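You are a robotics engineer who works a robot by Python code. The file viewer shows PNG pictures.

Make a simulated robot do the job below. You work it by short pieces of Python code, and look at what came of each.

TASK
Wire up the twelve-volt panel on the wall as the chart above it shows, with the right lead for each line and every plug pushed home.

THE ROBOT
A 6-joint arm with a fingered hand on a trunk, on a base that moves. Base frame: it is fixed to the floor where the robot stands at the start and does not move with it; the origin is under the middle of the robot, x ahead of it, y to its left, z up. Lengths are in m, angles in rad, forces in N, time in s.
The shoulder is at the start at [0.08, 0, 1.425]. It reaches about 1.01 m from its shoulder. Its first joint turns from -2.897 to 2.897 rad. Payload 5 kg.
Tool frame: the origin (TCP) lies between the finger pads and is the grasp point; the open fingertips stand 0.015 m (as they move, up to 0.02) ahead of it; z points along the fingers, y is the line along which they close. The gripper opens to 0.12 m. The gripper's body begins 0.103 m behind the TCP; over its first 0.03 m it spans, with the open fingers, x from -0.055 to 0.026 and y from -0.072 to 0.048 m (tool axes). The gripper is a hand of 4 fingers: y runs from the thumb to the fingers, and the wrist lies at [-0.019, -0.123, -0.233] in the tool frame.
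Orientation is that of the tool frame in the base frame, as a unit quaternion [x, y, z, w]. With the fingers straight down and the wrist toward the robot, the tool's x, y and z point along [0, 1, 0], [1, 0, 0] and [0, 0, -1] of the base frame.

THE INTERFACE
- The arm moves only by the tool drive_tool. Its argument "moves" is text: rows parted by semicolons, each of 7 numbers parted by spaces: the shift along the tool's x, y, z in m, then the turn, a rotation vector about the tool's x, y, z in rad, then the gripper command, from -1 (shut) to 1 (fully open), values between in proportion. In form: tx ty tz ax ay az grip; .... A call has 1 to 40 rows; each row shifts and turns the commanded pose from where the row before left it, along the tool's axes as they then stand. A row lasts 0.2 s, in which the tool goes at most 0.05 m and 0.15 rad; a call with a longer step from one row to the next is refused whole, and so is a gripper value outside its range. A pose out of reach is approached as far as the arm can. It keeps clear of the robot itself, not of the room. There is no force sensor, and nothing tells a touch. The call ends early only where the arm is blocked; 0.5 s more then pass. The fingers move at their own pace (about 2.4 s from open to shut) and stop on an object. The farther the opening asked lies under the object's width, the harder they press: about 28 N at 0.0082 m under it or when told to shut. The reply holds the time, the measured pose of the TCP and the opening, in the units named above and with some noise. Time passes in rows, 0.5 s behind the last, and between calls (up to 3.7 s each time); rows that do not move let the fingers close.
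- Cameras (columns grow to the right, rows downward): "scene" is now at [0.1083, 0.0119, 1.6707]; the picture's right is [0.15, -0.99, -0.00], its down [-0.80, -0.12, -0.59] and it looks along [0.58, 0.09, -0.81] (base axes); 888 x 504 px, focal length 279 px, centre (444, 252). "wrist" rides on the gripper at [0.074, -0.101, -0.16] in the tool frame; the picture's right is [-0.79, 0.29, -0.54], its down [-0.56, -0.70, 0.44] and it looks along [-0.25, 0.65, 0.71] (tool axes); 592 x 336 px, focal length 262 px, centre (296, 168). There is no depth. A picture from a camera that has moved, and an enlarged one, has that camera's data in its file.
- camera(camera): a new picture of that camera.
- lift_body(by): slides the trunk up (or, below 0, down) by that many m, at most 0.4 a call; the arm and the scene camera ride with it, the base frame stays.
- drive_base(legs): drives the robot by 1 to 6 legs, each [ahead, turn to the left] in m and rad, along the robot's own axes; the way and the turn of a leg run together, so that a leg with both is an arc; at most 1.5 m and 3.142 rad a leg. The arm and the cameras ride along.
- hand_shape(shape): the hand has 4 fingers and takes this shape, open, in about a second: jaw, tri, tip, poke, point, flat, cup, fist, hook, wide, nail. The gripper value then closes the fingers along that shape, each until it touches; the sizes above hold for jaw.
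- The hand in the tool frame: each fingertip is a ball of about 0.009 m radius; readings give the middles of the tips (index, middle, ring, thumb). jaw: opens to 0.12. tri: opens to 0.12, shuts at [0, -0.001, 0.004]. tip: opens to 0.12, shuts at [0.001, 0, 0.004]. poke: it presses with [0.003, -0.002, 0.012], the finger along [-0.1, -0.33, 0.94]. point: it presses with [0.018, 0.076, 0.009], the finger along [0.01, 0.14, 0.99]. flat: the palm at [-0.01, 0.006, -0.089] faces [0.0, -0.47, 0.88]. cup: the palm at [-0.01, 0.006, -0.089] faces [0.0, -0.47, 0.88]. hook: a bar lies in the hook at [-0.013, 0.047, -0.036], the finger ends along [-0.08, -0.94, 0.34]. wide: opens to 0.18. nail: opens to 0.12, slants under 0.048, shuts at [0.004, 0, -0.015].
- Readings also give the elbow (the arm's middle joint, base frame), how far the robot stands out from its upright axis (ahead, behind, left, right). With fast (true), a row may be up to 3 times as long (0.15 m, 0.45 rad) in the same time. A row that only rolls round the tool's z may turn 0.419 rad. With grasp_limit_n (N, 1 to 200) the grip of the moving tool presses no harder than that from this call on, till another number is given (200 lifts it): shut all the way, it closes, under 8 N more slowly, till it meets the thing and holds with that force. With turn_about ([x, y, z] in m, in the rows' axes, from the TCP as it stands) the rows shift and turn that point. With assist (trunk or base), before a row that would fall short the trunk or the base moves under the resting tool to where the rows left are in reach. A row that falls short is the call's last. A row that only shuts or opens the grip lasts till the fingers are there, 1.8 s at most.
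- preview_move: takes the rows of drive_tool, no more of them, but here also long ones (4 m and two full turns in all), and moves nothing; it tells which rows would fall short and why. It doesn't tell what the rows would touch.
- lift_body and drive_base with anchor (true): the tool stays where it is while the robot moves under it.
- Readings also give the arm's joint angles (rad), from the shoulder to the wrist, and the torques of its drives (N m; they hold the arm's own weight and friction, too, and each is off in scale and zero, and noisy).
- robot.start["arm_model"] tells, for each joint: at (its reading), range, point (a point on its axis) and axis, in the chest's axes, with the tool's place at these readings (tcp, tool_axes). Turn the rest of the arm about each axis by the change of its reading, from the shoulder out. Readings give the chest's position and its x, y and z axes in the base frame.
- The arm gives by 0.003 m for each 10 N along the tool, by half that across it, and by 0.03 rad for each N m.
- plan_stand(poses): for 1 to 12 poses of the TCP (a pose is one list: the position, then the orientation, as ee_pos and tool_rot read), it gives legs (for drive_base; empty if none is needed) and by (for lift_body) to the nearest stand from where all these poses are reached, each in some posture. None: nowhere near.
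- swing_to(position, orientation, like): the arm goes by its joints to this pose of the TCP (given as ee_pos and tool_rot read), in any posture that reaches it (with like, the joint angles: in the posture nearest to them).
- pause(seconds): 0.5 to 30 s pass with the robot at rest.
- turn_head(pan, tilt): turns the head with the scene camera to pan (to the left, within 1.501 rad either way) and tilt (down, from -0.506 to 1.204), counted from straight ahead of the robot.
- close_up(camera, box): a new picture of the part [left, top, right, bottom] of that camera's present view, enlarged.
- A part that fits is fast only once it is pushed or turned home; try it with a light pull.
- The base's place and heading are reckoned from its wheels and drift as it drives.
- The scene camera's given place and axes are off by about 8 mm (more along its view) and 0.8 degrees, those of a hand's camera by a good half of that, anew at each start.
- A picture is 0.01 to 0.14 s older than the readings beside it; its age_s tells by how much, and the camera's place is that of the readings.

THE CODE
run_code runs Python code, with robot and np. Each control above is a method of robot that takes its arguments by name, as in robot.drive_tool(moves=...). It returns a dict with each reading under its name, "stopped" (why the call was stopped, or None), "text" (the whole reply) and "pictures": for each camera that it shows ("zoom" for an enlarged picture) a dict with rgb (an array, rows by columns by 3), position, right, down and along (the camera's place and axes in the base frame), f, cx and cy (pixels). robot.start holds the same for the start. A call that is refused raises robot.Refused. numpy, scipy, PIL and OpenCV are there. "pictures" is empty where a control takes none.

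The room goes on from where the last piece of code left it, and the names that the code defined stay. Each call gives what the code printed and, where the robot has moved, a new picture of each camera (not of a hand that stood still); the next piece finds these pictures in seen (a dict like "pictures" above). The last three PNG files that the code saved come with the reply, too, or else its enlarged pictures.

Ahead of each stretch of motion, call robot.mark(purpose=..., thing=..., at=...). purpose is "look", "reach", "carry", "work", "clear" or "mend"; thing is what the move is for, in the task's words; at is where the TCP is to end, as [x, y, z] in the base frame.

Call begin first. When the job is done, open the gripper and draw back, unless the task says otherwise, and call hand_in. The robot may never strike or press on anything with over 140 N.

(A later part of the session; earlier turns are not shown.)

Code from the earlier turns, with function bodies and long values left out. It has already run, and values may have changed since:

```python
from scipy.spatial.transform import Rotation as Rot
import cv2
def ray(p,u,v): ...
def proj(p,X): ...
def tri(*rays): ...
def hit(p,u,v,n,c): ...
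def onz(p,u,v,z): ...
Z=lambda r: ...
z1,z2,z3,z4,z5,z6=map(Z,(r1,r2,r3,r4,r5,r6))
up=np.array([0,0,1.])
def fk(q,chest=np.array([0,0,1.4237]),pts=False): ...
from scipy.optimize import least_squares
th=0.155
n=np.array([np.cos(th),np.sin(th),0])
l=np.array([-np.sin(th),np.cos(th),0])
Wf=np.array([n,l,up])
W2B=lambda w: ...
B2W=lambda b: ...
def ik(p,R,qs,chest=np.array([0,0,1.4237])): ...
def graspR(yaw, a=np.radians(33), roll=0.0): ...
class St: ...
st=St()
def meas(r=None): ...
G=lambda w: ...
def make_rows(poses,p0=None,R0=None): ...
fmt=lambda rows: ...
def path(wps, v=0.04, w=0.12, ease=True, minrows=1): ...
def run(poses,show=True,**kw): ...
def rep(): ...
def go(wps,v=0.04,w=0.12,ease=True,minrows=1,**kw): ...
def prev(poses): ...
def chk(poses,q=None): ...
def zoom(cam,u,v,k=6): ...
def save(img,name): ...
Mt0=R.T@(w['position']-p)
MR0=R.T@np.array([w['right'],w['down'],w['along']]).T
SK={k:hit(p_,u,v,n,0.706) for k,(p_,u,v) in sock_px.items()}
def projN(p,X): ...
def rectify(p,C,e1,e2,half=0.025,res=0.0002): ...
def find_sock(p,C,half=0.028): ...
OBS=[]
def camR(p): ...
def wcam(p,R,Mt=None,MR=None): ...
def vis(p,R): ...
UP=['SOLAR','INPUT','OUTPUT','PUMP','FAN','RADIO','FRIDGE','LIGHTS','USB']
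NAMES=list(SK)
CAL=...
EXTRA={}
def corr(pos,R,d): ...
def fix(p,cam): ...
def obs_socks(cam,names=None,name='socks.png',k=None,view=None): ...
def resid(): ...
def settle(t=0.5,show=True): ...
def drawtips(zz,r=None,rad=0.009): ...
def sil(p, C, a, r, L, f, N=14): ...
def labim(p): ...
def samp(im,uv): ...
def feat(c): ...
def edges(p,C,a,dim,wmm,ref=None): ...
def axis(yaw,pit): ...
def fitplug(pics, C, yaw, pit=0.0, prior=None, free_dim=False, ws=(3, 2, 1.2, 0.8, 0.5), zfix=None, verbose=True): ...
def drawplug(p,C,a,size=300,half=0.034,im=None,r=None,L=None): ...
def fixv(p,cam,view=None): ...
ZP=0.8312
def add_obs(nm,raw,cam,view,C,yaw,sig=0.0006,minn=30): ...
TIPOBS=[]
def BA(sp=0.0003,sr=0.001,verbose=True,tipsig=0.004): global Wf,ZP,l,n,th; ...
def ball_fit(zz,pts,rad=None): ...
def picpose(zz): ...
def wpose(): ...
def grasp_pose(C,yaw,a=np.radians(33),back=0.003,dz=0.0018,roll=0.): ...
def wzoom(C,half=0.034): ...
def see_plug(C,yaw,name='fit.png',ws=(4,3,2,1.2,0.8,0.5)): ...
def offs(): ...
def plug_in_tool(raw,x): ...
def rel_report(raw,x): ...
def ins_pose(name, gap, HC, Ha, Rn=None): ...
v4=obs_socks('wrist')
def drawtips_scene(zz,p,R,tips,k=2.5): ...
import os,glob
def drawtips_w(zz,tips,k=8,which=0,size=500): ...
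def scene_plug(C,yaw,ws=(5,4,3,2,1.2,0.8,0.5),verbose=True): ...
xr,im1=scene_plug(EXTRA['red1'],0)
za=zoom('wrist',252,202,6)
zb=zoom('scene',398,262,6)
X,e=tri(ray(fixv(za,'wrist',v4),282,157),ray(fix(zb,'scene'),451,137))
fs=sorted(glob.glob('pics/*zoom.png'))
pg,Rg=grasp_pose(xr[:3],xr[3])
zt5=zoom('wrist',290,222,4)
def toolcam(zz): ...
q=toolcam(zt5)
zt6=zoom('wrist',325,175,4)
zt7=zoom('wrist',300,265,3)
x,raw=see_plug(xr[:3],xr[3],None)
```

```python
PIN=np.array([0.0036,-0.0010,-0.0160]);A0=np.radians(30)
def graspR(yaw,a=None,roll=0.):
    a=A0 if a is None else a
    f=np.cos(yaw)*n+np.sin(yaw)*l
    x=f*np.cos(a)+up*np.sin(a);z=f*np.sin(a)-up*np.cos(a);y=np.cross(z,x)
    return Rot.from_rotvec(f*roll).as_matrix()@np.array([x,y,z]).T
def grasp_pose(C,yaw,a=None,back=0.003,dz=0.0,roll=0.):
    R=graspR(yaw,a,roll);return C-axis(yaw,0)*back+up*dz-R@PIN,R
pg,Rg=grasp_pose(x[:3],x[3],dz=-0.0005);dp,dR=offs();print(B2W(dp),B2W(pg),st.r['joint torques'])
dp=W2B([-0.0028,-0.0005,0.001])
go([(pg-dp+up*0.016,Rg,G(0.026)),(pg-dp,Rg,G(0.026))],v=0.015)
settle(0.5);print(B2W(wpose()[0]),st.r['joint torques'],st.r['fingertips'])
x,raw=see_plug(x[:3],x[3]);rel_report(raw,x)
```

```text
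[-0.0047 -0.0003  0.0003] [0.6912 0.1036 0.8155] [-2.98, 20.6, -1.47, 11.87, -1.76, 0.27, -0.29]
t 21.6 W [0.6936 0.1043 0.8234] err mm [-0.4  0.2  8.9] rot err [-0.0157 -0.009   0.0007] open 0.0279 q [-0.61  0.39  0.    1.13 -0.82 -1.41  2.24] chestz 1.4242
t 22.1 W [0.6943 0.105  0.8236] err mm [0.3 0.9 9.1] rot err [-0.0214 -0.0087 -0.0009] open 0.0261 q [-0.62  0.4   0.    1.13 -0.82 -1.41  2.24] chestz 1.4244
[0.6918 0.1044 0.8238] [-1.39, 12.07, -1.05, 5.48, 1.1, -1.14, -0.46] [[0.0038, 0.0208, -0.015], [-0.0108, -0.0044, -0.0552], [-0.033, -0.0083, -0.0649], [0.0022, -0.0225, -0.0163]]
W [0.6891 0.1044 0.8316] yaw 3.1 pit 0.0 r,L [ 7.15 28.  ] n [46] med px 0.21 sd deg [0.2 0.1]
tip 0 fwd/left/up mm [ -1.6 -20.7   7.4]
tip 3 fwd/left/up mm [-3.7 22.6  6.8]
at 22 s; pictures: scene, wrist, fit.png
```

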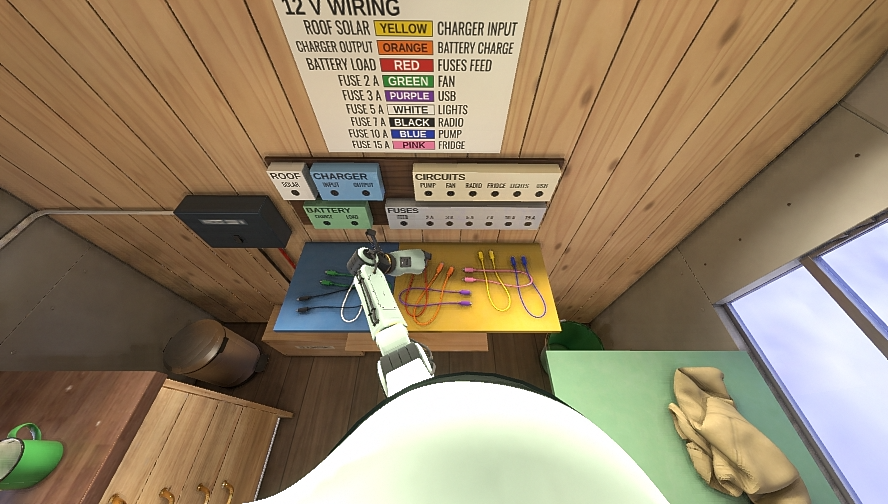

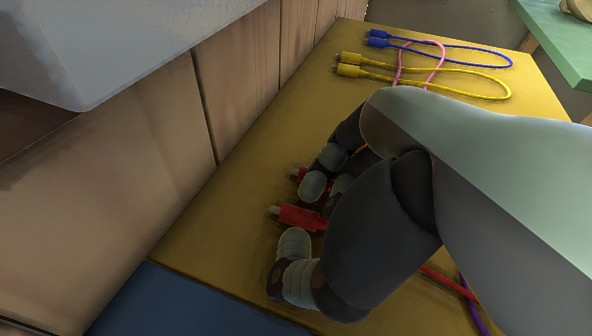

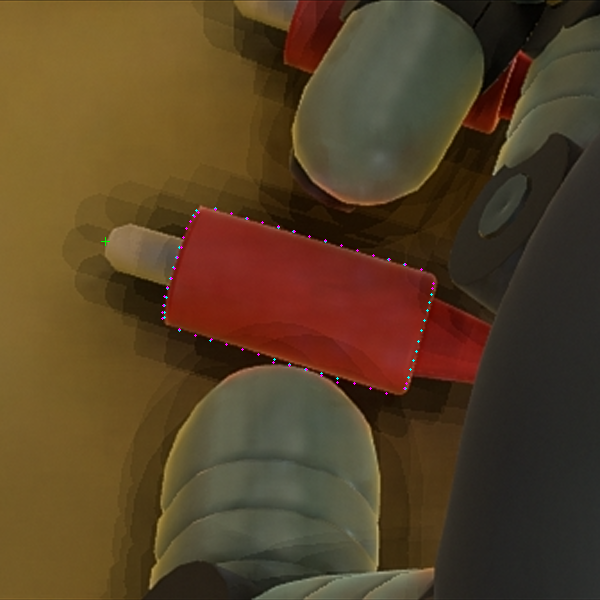

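```python
pc=st.p.copy()
go([(pc+up*0.0105,Rg,G(0.026)),(pc+up*0.0105+l*0.013,Rg,G(0.024)),(pc+up*0.002+l*0.014,Rg,G(0.024))],v=0.008)
settle(0.5);print(B2W(wpose()[0]),st.r['joint torques'],st.r['fingertips'])
x,raw=see_plug(x[:3]+l*0.008,x[3],ws=(6,5,4,3,2,1,0.5));rel_report(raw,x)
```

```text
t 23.6 W [0.694  0.119  0.8161] err mm [-0.   0.9 -0.4] rot err [-0.0025  0.0011 -0.0002] open 0.0255 q [-0.63  0.41  0.    1.1  -0.81 -1.41  2.26] chestz 1.424
t 24.1 W [0.6938 0.119  0.816 ] err mm [-0.2  0.9 -0.5] rot err [-0.0046 -0.0013 -0.0006] open 0.0255 q [-0.63  0.41  0.    1.11 -0.81 -1.41  2.26] chestz 1.424
[0.6916 0.118  0.8178] [-2.31, 22.25, -1.4, 12.22, -1.74, -0.1, -0.36] [[0.0043, 0.0224, -0.015], [-0.0108, -0.0044, -0.0552], [-0.033, -0.0083, -0.0649], [0.0022, -0.0225, -0.0163]]
W [0.691  0.1138 0.8317] yaw 2.3 pit 0.0 r,L [ 7.15 28.  ] n [43] med px 0.28 sd deg [0.2 0.1]
tip 0 fwd/left/up mm [ -2.6 -18.3   1.3]
tip 3 fwd/left/up mm [-5.8 26.6  1.3]
at 24 s; pictures: scene, wrist, fit.png
```

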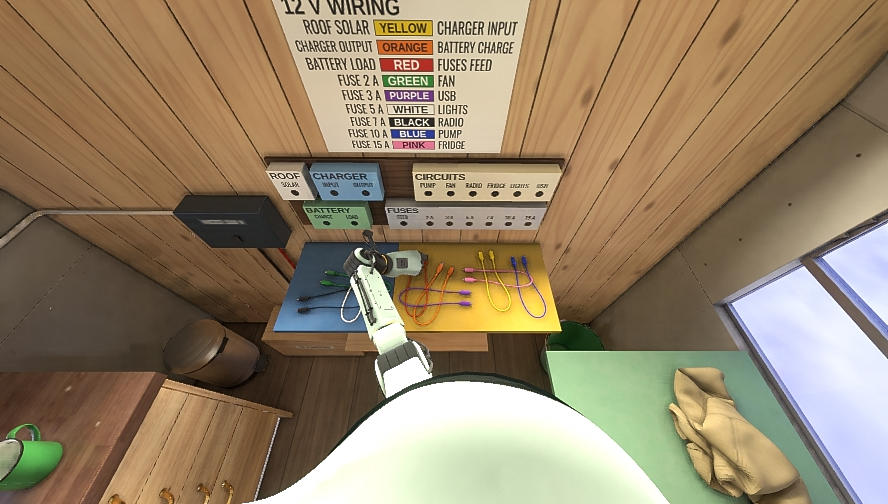

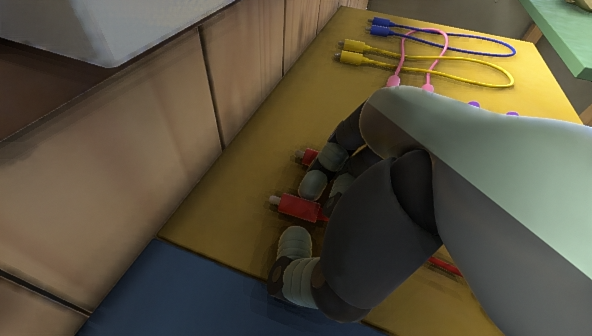

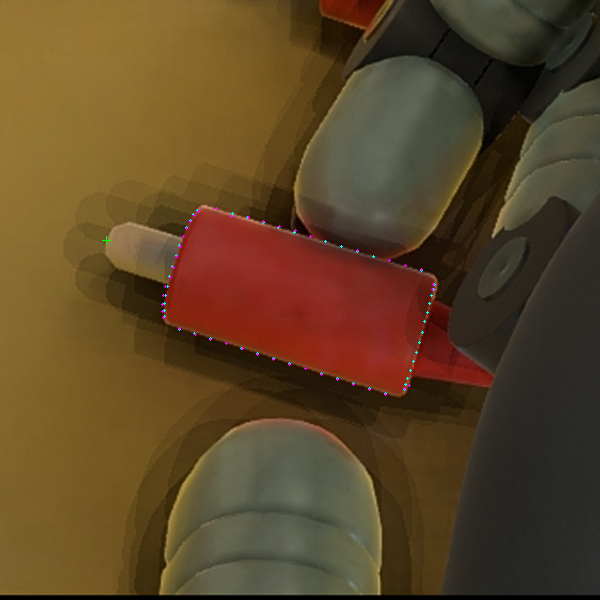

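```python
go([(st.p-up*0.005+n*0.001-l*0.001,Rg,G(0.024))],v=0.004)
settle(0.5);print(B2W(wpose()[0]),st.r['joint torques'],st.r['fingertips'])
x,raw=see_plug(x[:3],x[3]);rel_report(raw,x)
x2=fitplug([fix(raw,'wrist')],x[:3],x[3],ws=(1,0.5),prior=lambda C,a:[a[2]/0.01]);rel_report(raw,x2)
```

```text
t 24.6 W [0.6939 0.1187 0.8151] err mm [-1.   1.6  3.6] rot err [-0.0003 -0.0034 -0.0015] open 0.0255 q [-0.63  0.41  0.    1.1  -0.81 -1.4   2.27] chestz 1.4245
t 25.1 W [0.6937 0.1187 0.8152] err mm [-1.2  1.6  3.7] rot err [ 0.0031 -0.0036  0.0014] open 0.0251 q [-0.63  0.41  0.    1.1  -0.81 -1.4   2.27] chestz 1.4244
[0.6915 0.1177 0.8163] [-1.52, 19.49, -1.18, 9.58, -1.13, -0.21, -0.46] [[0.0036, 0.0202, -0.0154], [-0.0108, -0.0044, -0.0552], [-0.033, -0.0083, -0.0649], [0.003, -0.0216, -0.0179]]
W [0.6905 0.1141 0.8317] yaw 1.7 pit 0.0 r,L [ 7.15 28.  ] n [44] med px 0.46 sd deg [0.2 0.1]
tip 0 fwd/left/up mm [ -3.  -16.7  -0.3]
tip 3 fwd/left/up mm [-6.  25.1  1.6]
W [0.69   0.1155 0.8339] yaw 1.8 pit 0.4 r,L [ 7.15 28.  ] n [45] med px 0.18 sd deg [0.3 0.5]
tip 0 fwd/left/up mm [ -2.6 -18.1  -2.6]
tip 3 fwd/left/up mm [-5.5 23.6 -0.7]
at 25 s; pictures: scene, wrist, fit.png
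```

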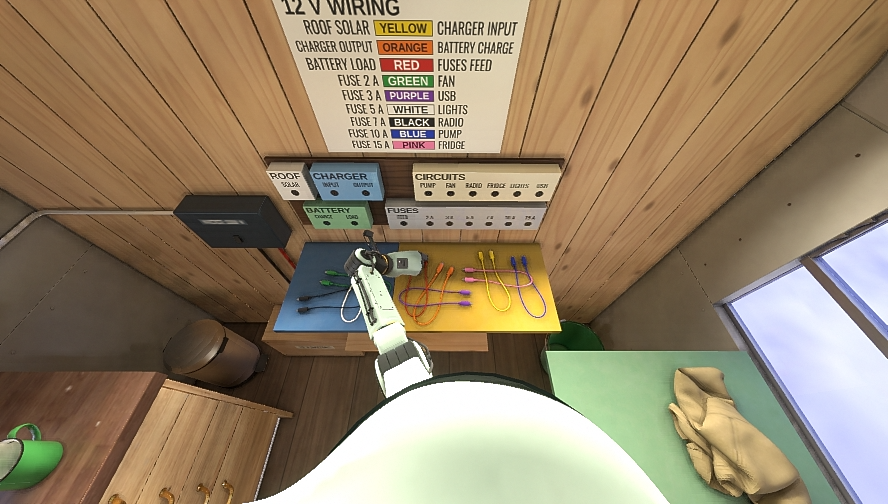

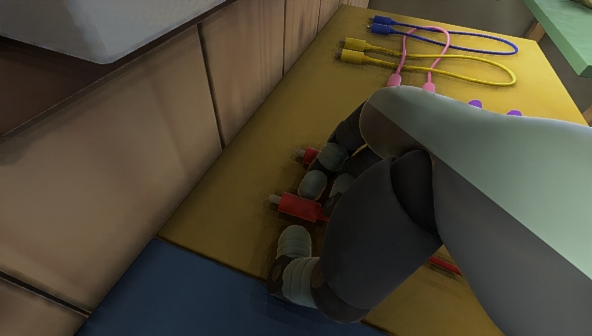

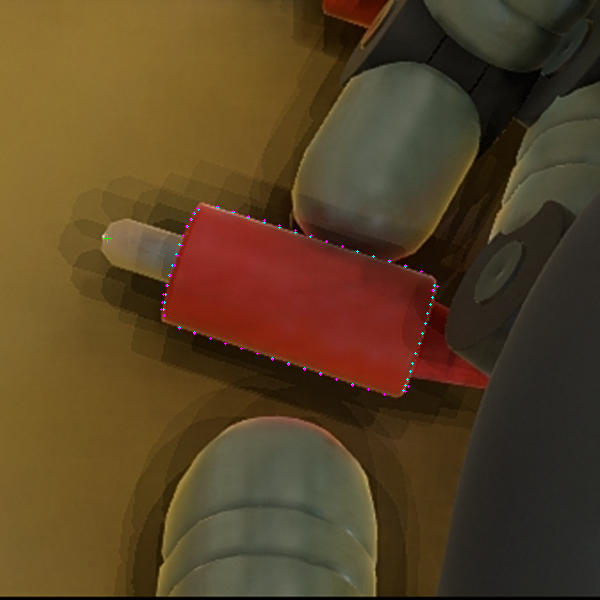

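```python
import inspect
src_add=True
_ls=least_squares
def BA(sp=0.0006,sr=0.0012,verbose=True,tipsig=0.004,zp=0.8280):
    global n,l,Wf,th,ZP
    views=sorted(set(o['view'] for o in OBS if o['cam']=='wrist'));ex=sorted(set(o['name'] for o in OBS)-set(NAMES))
    x0=np.r_[CAL['wrist'],CAL['scene'],CAL['th'],CAL['c'],CAL['zl'],CAL['zu'],[CAL['lat'][k] for k in NAMES],np.ravel([CAL['views'].get(v,np.zeros(6)) for v in views]),np.ravel([EXTRA[k] for k in ex])]
    o_=34+6*len(views)
    names=NAMES+ex;ni=np.array([names.index(o['name']) for o in OBS]);P0=np.array([o['pos'] for o in OBS]);R0=np.array([o['R'] for o in OBS]);XY=np.array([o['xy'] for o in OBS])
    isw=np.array([o['cam']=='wrist' for o in OBS]);vi=np.array([views.index(o['view']) if o['cam']=='wrist' else 0 for o in OBS]);sig=np.array([o.get('sig',0.0003 if o['cam']=='wrist' else 0.00015) for o in OBS])
    isup=np.array([k in UP for k in NAMES])
    def unpack(x):
        t=x[12];nn=np.array([np.cos(t),np.sin(t),0]);ll=np.array([-np.sin(t),np.cos(t),0])
        return np.vstack([nn*x[13]+np.outer(x[16:34],ll)+np.outer(np.where(isup,x[15],x[14]),up),x[o_:].reshape(-1,3)])
    def f(x):
        X=unpack(x);d=np.einsum('nji,nj->ni',R0,X[ni]-P0)
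        c1=np.where(isw[:,None],x[:6],x[6:12]);d=Rot.from_rotvec(-c1[:,3:]).apply(d-c1[:,:3])
        c2=x[34:o_].reshape(-1,6)[vi]*isw[:,None];d=Rot.from_rotvec(-c2[:,3:]).apply(d-c2[:,:3])
        res=[((d[:,:2]/d[:,2:]-XY)/sig[:,None]).ravel(),x[:3]/0.004,x[3:6]/0.007,x[6:9]/0.008,x[9:12]/0.012,(x[34:o_].reshape(-1,6)/np.r_[[sp]*3,[sr]*3]).ravel(),(X[18:,2]-X[18:,2].mean())/0.0002,[(X[18:,2].mean()-zp)/0.0005]]
        for Xt,xy in TIPOBS:
            pos,R=corr(Mt0,MR0,x[:6]);d=R.T@(Xt-pos);res.append((d[:2]/d[2]-xy)/tipsig)
        return np.concatenate(res)
    s=least_squares(f,x0,loss='soft_l1',f_scale=2.0,x_scale=0.001);x=s.x
    sd=np.sqrt(np.diag(np.linalg.pinv(s.jac.T@s.jac)))
    CAL.update(wrist=x[:6],scene=x[6:12],th=x[12],c=x[13],zl=x[14],zu=x[15],lat={k:x[16+i] for i,k in enumerate(NAMES)},views={v:x[34+6*i:40+6*i] for i,v in enumerate(views)})
    X=unpack(x)
    for i,k in enumerate(names):(SK if i<18 else EXTRA)[k]=X[i]
    ZP=X[18:,2].mean()
    th=x[12];n=np.array([np.cos(th),np.sin(th),0]);l=np.array([-np.sin(th),np.cos(th),0]);Wf=np.array([n,l,up])
    if verbose:
        print('rms',np.sqrt(np.mean(s.fun[:2*len(OBS)]**2)).round(2),'max',np.abs(s.fun[:2*len(OBS)]).max().round(1),'ZP',ZP.round(4),sd[o_+2].round(4))
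        print('wrist',x[:6],sd[:6]);print('scene',x[6:12]);print('panel',x[12:16],sd[12:16]);print('lat',x[16:34])
BA()
x,raw=see_plug(x[:3]-up*0.0035,x[3],None);rel_report(raw,x);print(plug_in_tool(raw,x))
robot.mark(purpose='carry',thing='red lead to BATTERY LOAD',at=(SK['LOAD']-n*0.012-up*0.016).round(3).tolist())
run([(st.p,st.R,-1.0)],grasp_limit_n=6);print(st.r['fingertips'])
za=zoom('wrist',295,215,6)
go([(st.p+up*0.024-n*0.004,st.R,-1)],v=0.008,ease=False);print(st.r['fingertips'])
zb=zoom('wrist',295,215,6)
save(np.vstack([za['rgb'],zb['rgb']]),'held.png')
```

```text
rms 0.32 max 1.8 ZP 0.8281 0.0005
wrist [ 0.0033 -0.0005  0.0027 -0.0038 -0.0041  0.0022] [0.0009 0.0006 0.0014 0.0009 0.0013 0.0017]
scene [-0.0059 -0.0058  0.0066 -0.0014  0.0054 -0.005 ]
panel [0.1546 0.7231 0.9863 1.1161] [0.0019 0.0007 0.0006 0.0008]
lat [ 0.4238  0.3113  0.2214  0.3764  0.2864  0.1265  0.0416 -0.0224 -0.0863 -0.1503 -0.2142 -0.2781  0.0415 -0.0222 -0.0862 -0.1502 -0.2142 -0.278 ]
W [0.6914 0.1111 0.8281] yaw 0.7 pit 0.0 r,L [ 7.15 28.  ] n [46] med px 0.22 sd deg [0.2 0.1]
tip 0 fwd/left/up mm [ -3.6 -14.3   3.2]
tip 3 fwd/left/up mm [-7.3 27.4  5.1]
(array([ 0.0056,  0.0061, -0.0105]), array([0.8623, 0.0457, 0.5044]))
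t 26.5 W [0.6943 0.1185 0.8147] err mm [-0.7  1.8  3.2] rot err [ 0.0011 -0.0035  0.0009] open 0.0166 q [-0.63  0.41  0.    1.1  -0.81 -1.4   2.27] chestz 1.4244
[[0.0047, 0.0152, -0.0152], [-0.0108, -0.0044, -0.0552], [-0.033, -0.0083, -0.0649], [0.0036, -0.0179, -0.0178]]
t 27.8 W [0.6891 0.1181 0.8363] err mm [-1.9  1.4  0.8] rot err [-0.0007 -0.0015  0.0004] open 0.0076 q [-0.64  0.39  0.    1.19 -0.8  -1.46  2.22] chestz 1.4243
[[0.0043, 0.0102, -0.0142], [-0.0111, -0.004, -0.0632], [-0.0329, -0.007, -0.0716], [0.0034, -0.0172, -0.016]]
at 28 s; pictures: scene, wrist, held.png
```

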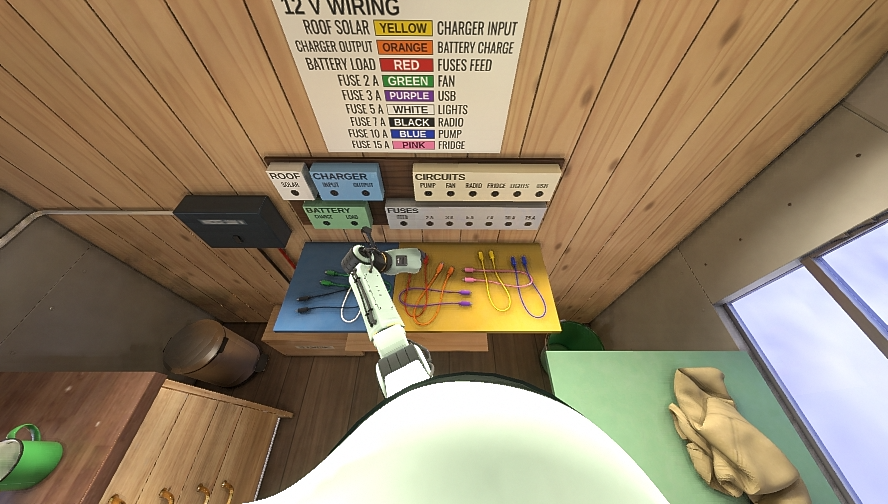

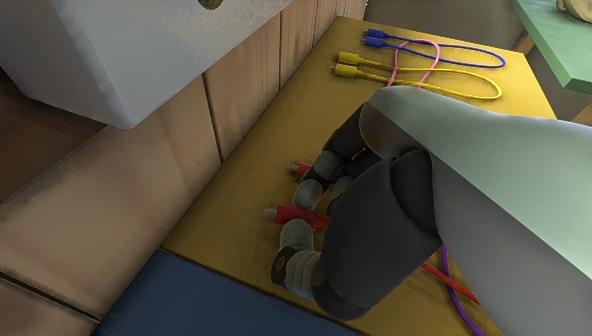

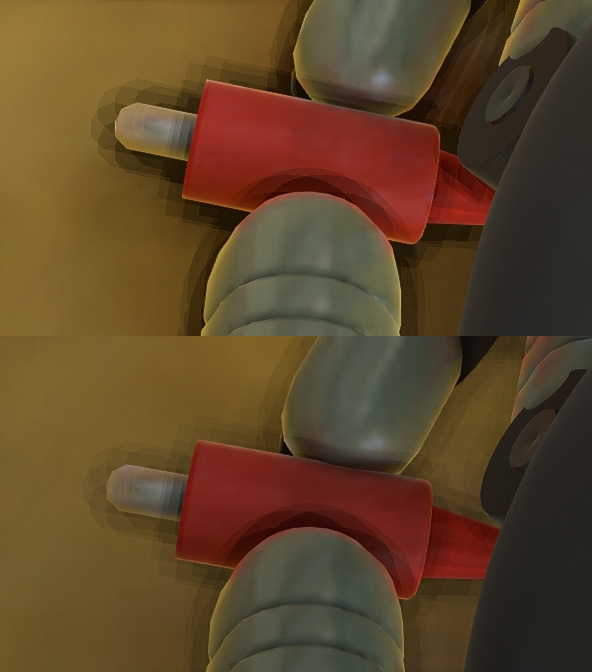

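```python
_edges=edges
def edges(p,C,a,dim,wmm,ref=None):
    if p.get('front'):
        c=p['position']-C;cp=c-a*(c@a);cp/=np.linalg.norm(cp);e2=np.cross(a,cp)
        X=np.array([C+a*s+e2*t for s in(0.009,0.011) for t in(-0.005,-0.002,0.002,0.005)])
        ref=np.median(feat(samp(labim(p),projN(p,X)[:,None,:]))[:,0],0)
    return _edges(p,C,a,dim,wmm,ref)
def yp(a):
    w=B2W(a);return np.arctan2(w[1],w[0]),np.arcsin(w[2]/np.linalg.norm(w))
def see_held(HC,Ha,name='held.png',ws=(3,3,2,1.5,1,0.6,0.4),raw=None):
    if raw is None:
        q=toolcam(dict(f=261.6,cx=296.,cy=168.));raw=zoom('wrist',*proj(q,HC+Ha*0.004),6)
    p=fix(raw,'wrist');p['front']=True;P,R=picpose(raw)
    x=fitplug([p],P+R@HC,*yp(R@Ha),ws=ws)
    HC,Ha=plug_in_tool(raw,x)
    print('HC',(HC*1000).round(1),'Ha',Ha.round(3),'tilt %.1f skew %.1f'%(np.degrees(np.arctan2(Ha[2],Ha[0])),np.degrees(np.arcsin(Ha[1]))),'pin',((HC+Ha*0.0235)*1000).round(1))
    if name: save(drawplug(p,x[:3],axis(x[3],x[4]),700,0.028),name)
    return HC,Ha
HC,Ha=see_held(np.array([0.005,-0.002,-0.013]),np.array([0.95,0,0.31]))
for i in range(3): HC,Ha=see_held(HC,Ha,None,ws=(1,0.6,0.4))
```

```text
W [0.6862 0.1191 0.8464] yaw 15.5 pit 7.5 r,L [ 7.15 28.  ] n [37] med px 0.27 sd deg [0.4 0.5]
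HC [ 4.8 -3.  -9.2] Ha [ 0.904 -0.212  0.371] tilt 22.3 skew -12.2 pin [26.  -7.9 -0.5]
W [0.6862 0.119  0.8463] yaw 15.5 pit 7.5 r,L [ 7.15 28.  ] n [36] med px 0.23 sd deg [0.4 0.5]
HC [ 4.8 -2.9 -9.2] Ha [ 0.904 -0.212  0.371] tilt 22.3 skew -12.2 pin [26.  -7.9 -0.4]
W [0.6862 0.119  0.8463] yaw 15.5 pit 7.5 r,L [ 7.15 28.  ] n [36] med px 0.25 sd deg [0.4 0.5]
HC [ 4.8 -2.9 -9.2] Ha [ 0.904 -0.212  0.371] tilt 22.3 skew -12.2 pin [26.  -7.9 -0.5]
W [0.6862 0.119  0.8463] yaw 15.6 pit 7.5 r,L [ 7.15 28.  ] n [36] med px 0.25 sd deg [0.4 0.5]
HC [ 4.8 -2.9 -9.2] Ha [ 0.904 -0.212  0.372] tilt 22.3 skew -12.2 pin [26.  -7.9 -0.4]
at 28 s; pictures: held.png
```

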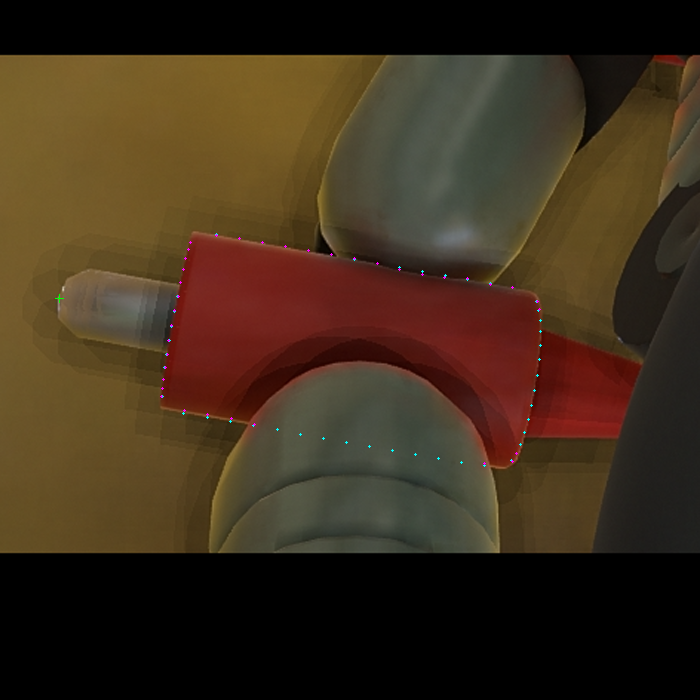

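```python
see_held(HC,Ha,None,raw=za);see_held(HC,Ha,None,raw=zb)
settle(1.0);print(st.r['fingertips'])
HC,Ha=see_held(HC,Ha,None)
camT=corr(Mt0,MR0,CAL['wrist'])[0];print(camT,'camera ahead of face at home',(camT-HC)@Ha-0.014)
for k,(u,v) in {'roof TL':(35,127),'roof TR':(243,129),'roof BL':(140,296),'roof BR':(325,297),'chg TL':(292,124),'chg TR':(698,128),'chg BL':(368,297),'chg BR':(728,299),'bat TL':(252,335),'bat TR':(634,338),'bat BL':(322,466),'bat BR':(660,467),'fuse TL':(740,337),'fuse BL':(767,468)}.items(): print(k,B2W(hit(fix(z2,'scene'),u,v,n,CAL['c'])))
for k,(u,v) in {'cir TL':(66,118),'cir TR':(843,123),'cir BL':(79,265),'cir BR':(784,269),'fuse TR':(765,304),'fuse BR':(717,417)}.items(): print(k,B2W(hit(fix(z3,'scene'),u,v,n,CAL['c'])))
a_=B2W(hit(fix(z3,'scene'),66,118,n,CAL['c']));print('box depth',B2W(onz(fix(z3,'scene'),70,71,a_[2])))
```

```text
W [0.6913 0.119  0.8293] yaw 13.6 pit 6.9 r,L [ 7.15 28.  ] n [36] med px 0.32 sd deg [0.3 0.5]
HC [  6.4  -2.3 -12.8] Ha [ 0.904 -0.178  0.388] tilt 23.2 skew -10.2 pin [27.6 -6.4 -3.7]
W [0.6862 0.1192 0.8465] yaw 15.4 pit 7.4 r,L [ 7.15 28.  ] n [35] med px 0.29 sd deg [0.4 0.5]
HC [ 4.8 -3.  -9.3] Ha [ 0.904 -0.209  0.373] tilt 22.4 skew -12.1 pin [26.1 -8.  -0.6]
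t 28.8 W [0.6894 0.1181 0.8361] err mm [-1.6  1.3  0.6] rot err [-0.0007 -0.0015  0.0004] open 0.0076 q [-0.64  0.39  0.    1.19 -0.8  -1.46  2.22] chestz 1.4243
[[0.0043, 0.0102, -0.0142], [-0.0111, -0.004, -0.0632], [-0.0329, -0.007, -0.0716], [0.0034, -0.0172, -0.016]]
W [0.6865 0.119  0.8462] yaw 15.3 pit 7.4 r,L [ 7.15 28.  ] n [36] med px 0.23 sd deg [0.4 0.5]
HC [ 4.8 -2.9 -9.2] Ha [ 0.904 -0.209  0.374] tilt 22.5 skew -12.1 pin [26.  -7.8 -0.4]
[ 0.0715 -0.0989 -0.1583] camera ahead of face at home 0.01059168996022824
roof TL [0.7231 0.4686 1.1909]
roof TR [0.7231 0.3761 1.1904]
roof BL [0.7231 0.4688 1.0883]
roof BR [0.7231 0.377  1.0882]
chg TL [0.7231 0.3531 1.1933]
chg TR [0.7231 0.1723 1.1923]
chg BL [0.7231 0.3556 1.0883]
chg BR [0.7231 0.1766 1.0881]
bat TL [0.7231 0.424  1.0615]
bat TR [0.7231 0.2293 1.0606]
bat BL [0.7231 0.4261 0.9589]
bat BR [0.7231 0.2366 0.9592]
fuse TL [0.7231 0.1749 1.0616]
fuse BL [0.7231 0.1767 0.9588]
cir TL [0.7231 0.0804 1.1904]
cir TR [ 0.7231 -0.3162  1.1899]
cir BL [0.7231 0.0816 1.0886]
cir BR [ 0.7231 -0.3182  1.0881]
fuse TR [ 0.7231 -0.316   1.0602]
fuse BR [ 0.7231 -0.3162  0.9588]
box depth [0.7614 0.0808 1.1904]
at 29 s; pictures: scene, wrist, 193_zoom.png
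```

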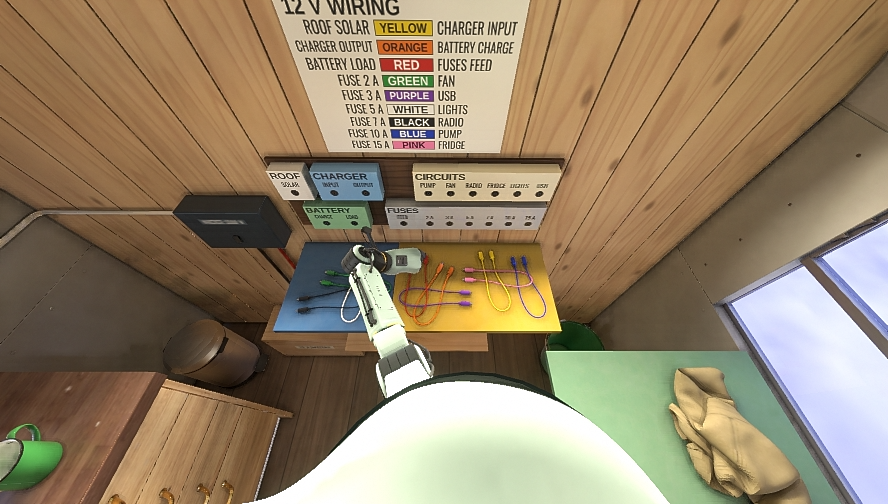

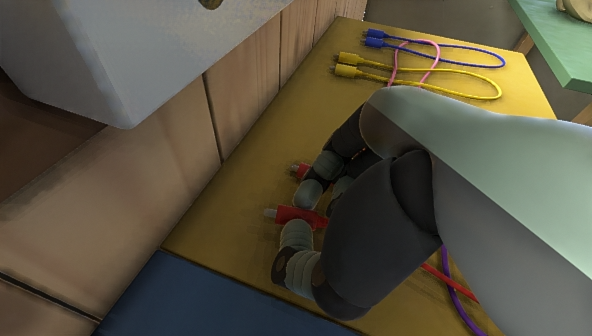

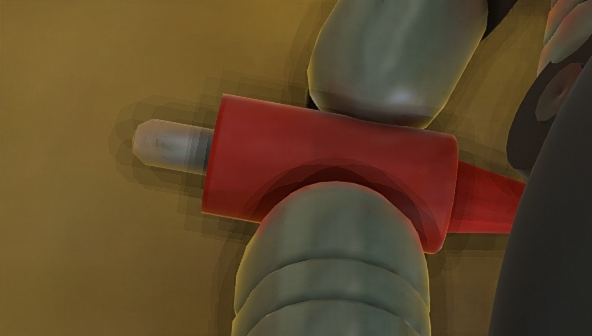

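```python
robot.mark(purpose='mend',thing='red lead, first plug (skewed in the pinch)',at=W2B([0.687,0.118,0.816]).round(3).tolist())
pd=st.p.copy();pd[2]=0.8155;pd=pd-n*0.004
go([(pd,st.R,-1)],v=0.012,show=False)
run([(pd,st.R,G(0.026))],show=False)
go([(pd+up*0.05-n*0.008,graspR(np.radians(5),np.radians(35)),G(0.026))],v=0.025,show=False,grasp_limit_n=12)
st.r=robot.hand_shape(shape='tip');st.g=1.0
rep()
raw=wzoom(W2B([0.683,0.119,ZP]),0.04);save(cv2.resize(raw['rgb'],None,fx=1.5,fy=1.5),'a.png')
x,raw=see_plug(W2B([0.684,0.119,ZP]),np.radians(10),ws=(6,5,4,3,2,1,0.5))
```

```text
t 33.1 W [0.6784 0.1168 0.8665] err mm [-0.7  0.1  1. ] rot err [ 0.0013  0.0011 -0.006 ] open 0.1126 q [-0.65  0.3   0.    1.38 -0.83 -1.47  2.19] chestz 1.4243
W [0.683  0.1197 0.8281] yaw 7.8 pit 0.0 r,L [ 7.15 28.  ] n [46] med px 0.16 sd deg [0.2 0.1]
at 33 s; pictures: scene, wrist, a.png, fit.png
```

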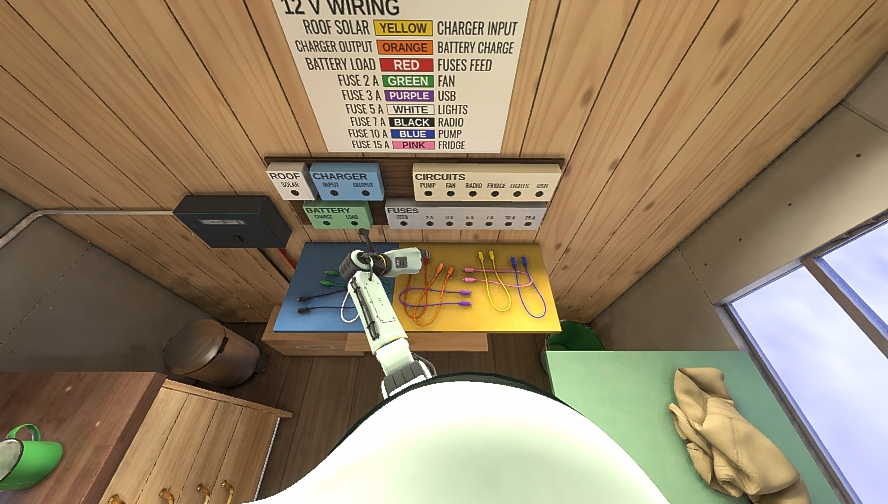

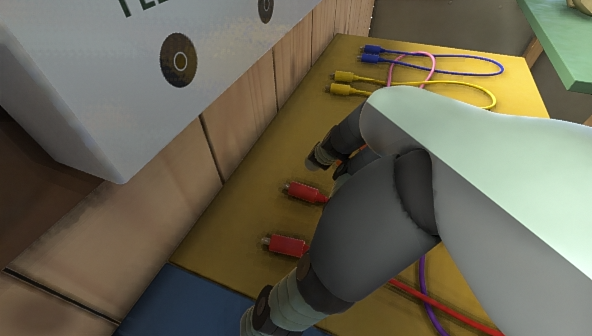

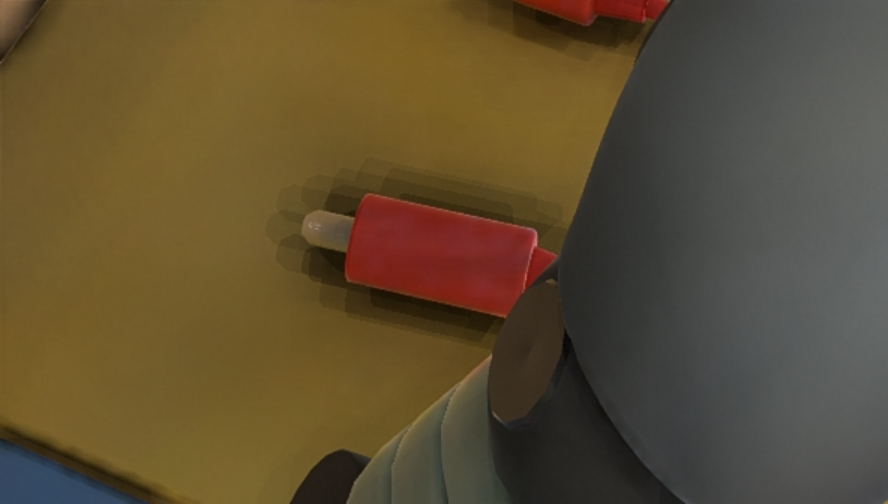

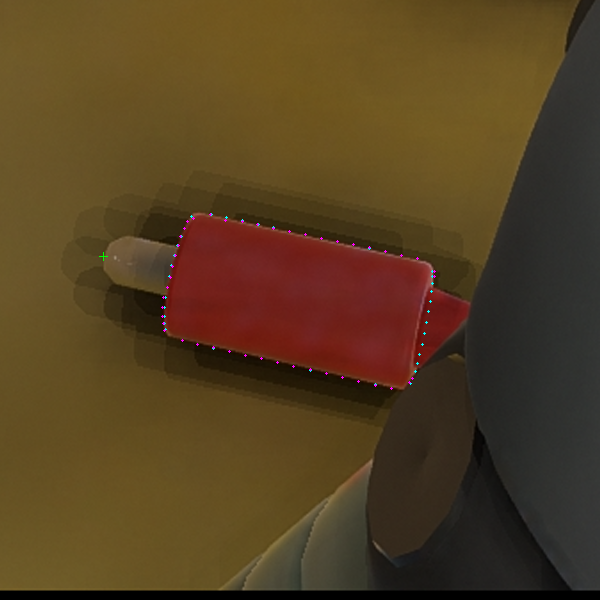

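```python
PIN=np.array([0.0008,-0.0005,0.0042]);A0=np.radians(35)
DP=W2B([-0.0028,-0.0005,0.001])
pg,Rg=grasp_pose(x[:3],x[3],dz=-0.0005,back=0.003);print(B2W(pg))
run([(st.p,st.R,G(0.028))],show=False)
go([(pg-DP+up*0.014,Rg,G(0.028)),(pg-DP,Rg,G(0.028))],v=0.014)
settle(0.5);print(B2W(wpose()[0]),st.r['joint torques'],st.r['fingertips'])
x,raw=see_plug(x[:3],x[3]);rel_report(raw,x);print(plug_in_tool(raw,x))
```

```text
[0.677  0.1184 0.8306]
t 38.8 W [0.6796 0.1209 0.8349] err mm [-0.2  2.   5.3] rot err [ 0.0015 -0.0032 -0.002 ] open 0.027 q [-0.65  0.29  0.    1.3  -0.83 -1.36  2.22] chestz 1.4251
t 39.3 W [0.6801 0.1206 0.8347] err mm [0.3 1.7 5.1] rot err [ 0.0002 -0.0032 -0.0045] open 0.0302 q [-0.65  0.29  0.    1.3  -0.83 -1.36  2.23] chestz 1.4249
[0.6761 0.1193 0.8352] [-3.12, 14.31, -1.77, 8.48, -0.37, -0.38, -0.61] [[0.0004, 0.0215, 0.0055], [-0.0119, -0.0042, -0.0553], [-0.0335, -0.0095, -0.0668], [0.0014, -0.0242, 0.003]]
W [0.6824 0.12   0.8281] yaw 7.9 pit -0.0 r,L [ 7.15 28.  ] n [44] med px 0.16 sd deg [0.2 0.1]
tip 0 fwd/left/up mm [ -2.9 -21.3   2.8]
tip 3 fwd/left/up mm [-3.4 24.4  5.4]
(array([0.0011, 0.0002, 0.0094]), array([ 0.8158, -0.0037,  0.5784]))
at 39 s; pictures: scene, wrist, fit.png
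```

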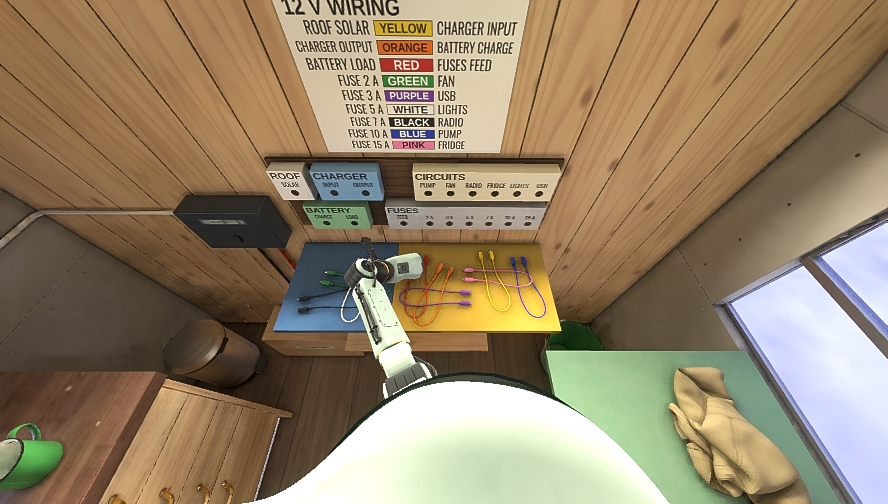

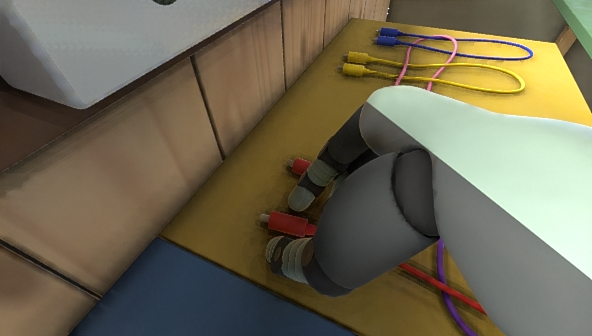

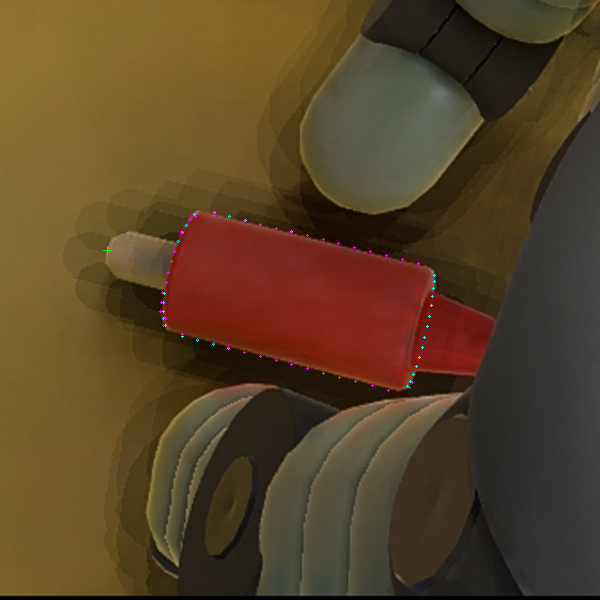

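```python
run([(st.p+up*0.0035,st.R,G(0.028))],show=False)
run([(st.p,st.R,-1.0)],grasp_limit_n=6);print(st.r['fingertips'])
za=zoom('wrist',295,222,6)
go([(st.p+up*0.022-n*0.004,st.R,-1)],v=0.008,ease=False);print(st.r['fingertips'])
zb=zoom('wrist',295,222,6)
save(np.vstack([za['rgb'],zb['rgb']]),'a.png')
HC,Ha=plug_in_tool(raw,x)
see_held(HC,Ha,None,raw=za);HC,Ha=see_held(HC,Ha,raw=zb)
```

```text
t 40.7 W [0.6786 0.1209 0.8359] err mm [-1.2  2.1  2.8] rot err [ 0.0035  0.0031 -0.0014] open 0.0055 q [-0.65  0.29  0.    1.31 -0.83 -1.37  2.22] chestz 1.4245
[[0.0018, 0.0126, 0.006], [-0.0106, -0.0046, -0.0548], [-0.0332, -0.0077, -0.0659], [0.0009, -0.0159, 0.0038]]
t 41.7 W [0.6746 0.1198 0.855 ] err mm [-1.2  0.9 -0.1] rot err [ 0.0022  0.0031 -0.0039] open 0.0059 q [-0.65  0.28  0.    1.38 -0.82 -1.42  2.17] chestz 1.4245
[[0.0025, 0.0114, 0.0053], [-0.0106, -0.0038, -0.0632], [-0.0327, -0.0071, -0.0732], [-0.0004, -0.0155, 0.0039]]
W [0.6849 0.1197 0.8245] yaw 25.0 pit 29.6 r,L [ 7.15 28.  ] n [31] med px 0.52 sd deg [0.7 0.8]
HC [ 0.1 -0.1 14.3] Ha [ 0.963 -0.26   0.072] tilt 4.3 skew -15.1 pin [22.7 -6.2 16. ]
W [0.6792 0.1198 0.842 ] yaw 9.4 pit -0.7 r,L [ 7.15 28.  ] n [32] med px 0.31 sd deg [0.4 0.7]
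HC [-1.2 -0.3 15.1] Ha [ 0.813 -0.032  0.581] tilt 35.5 skew -1.8 pin [18.  -1.  28.8]
at 42 s; pictures: scene, wrist, a.png, held.png
```

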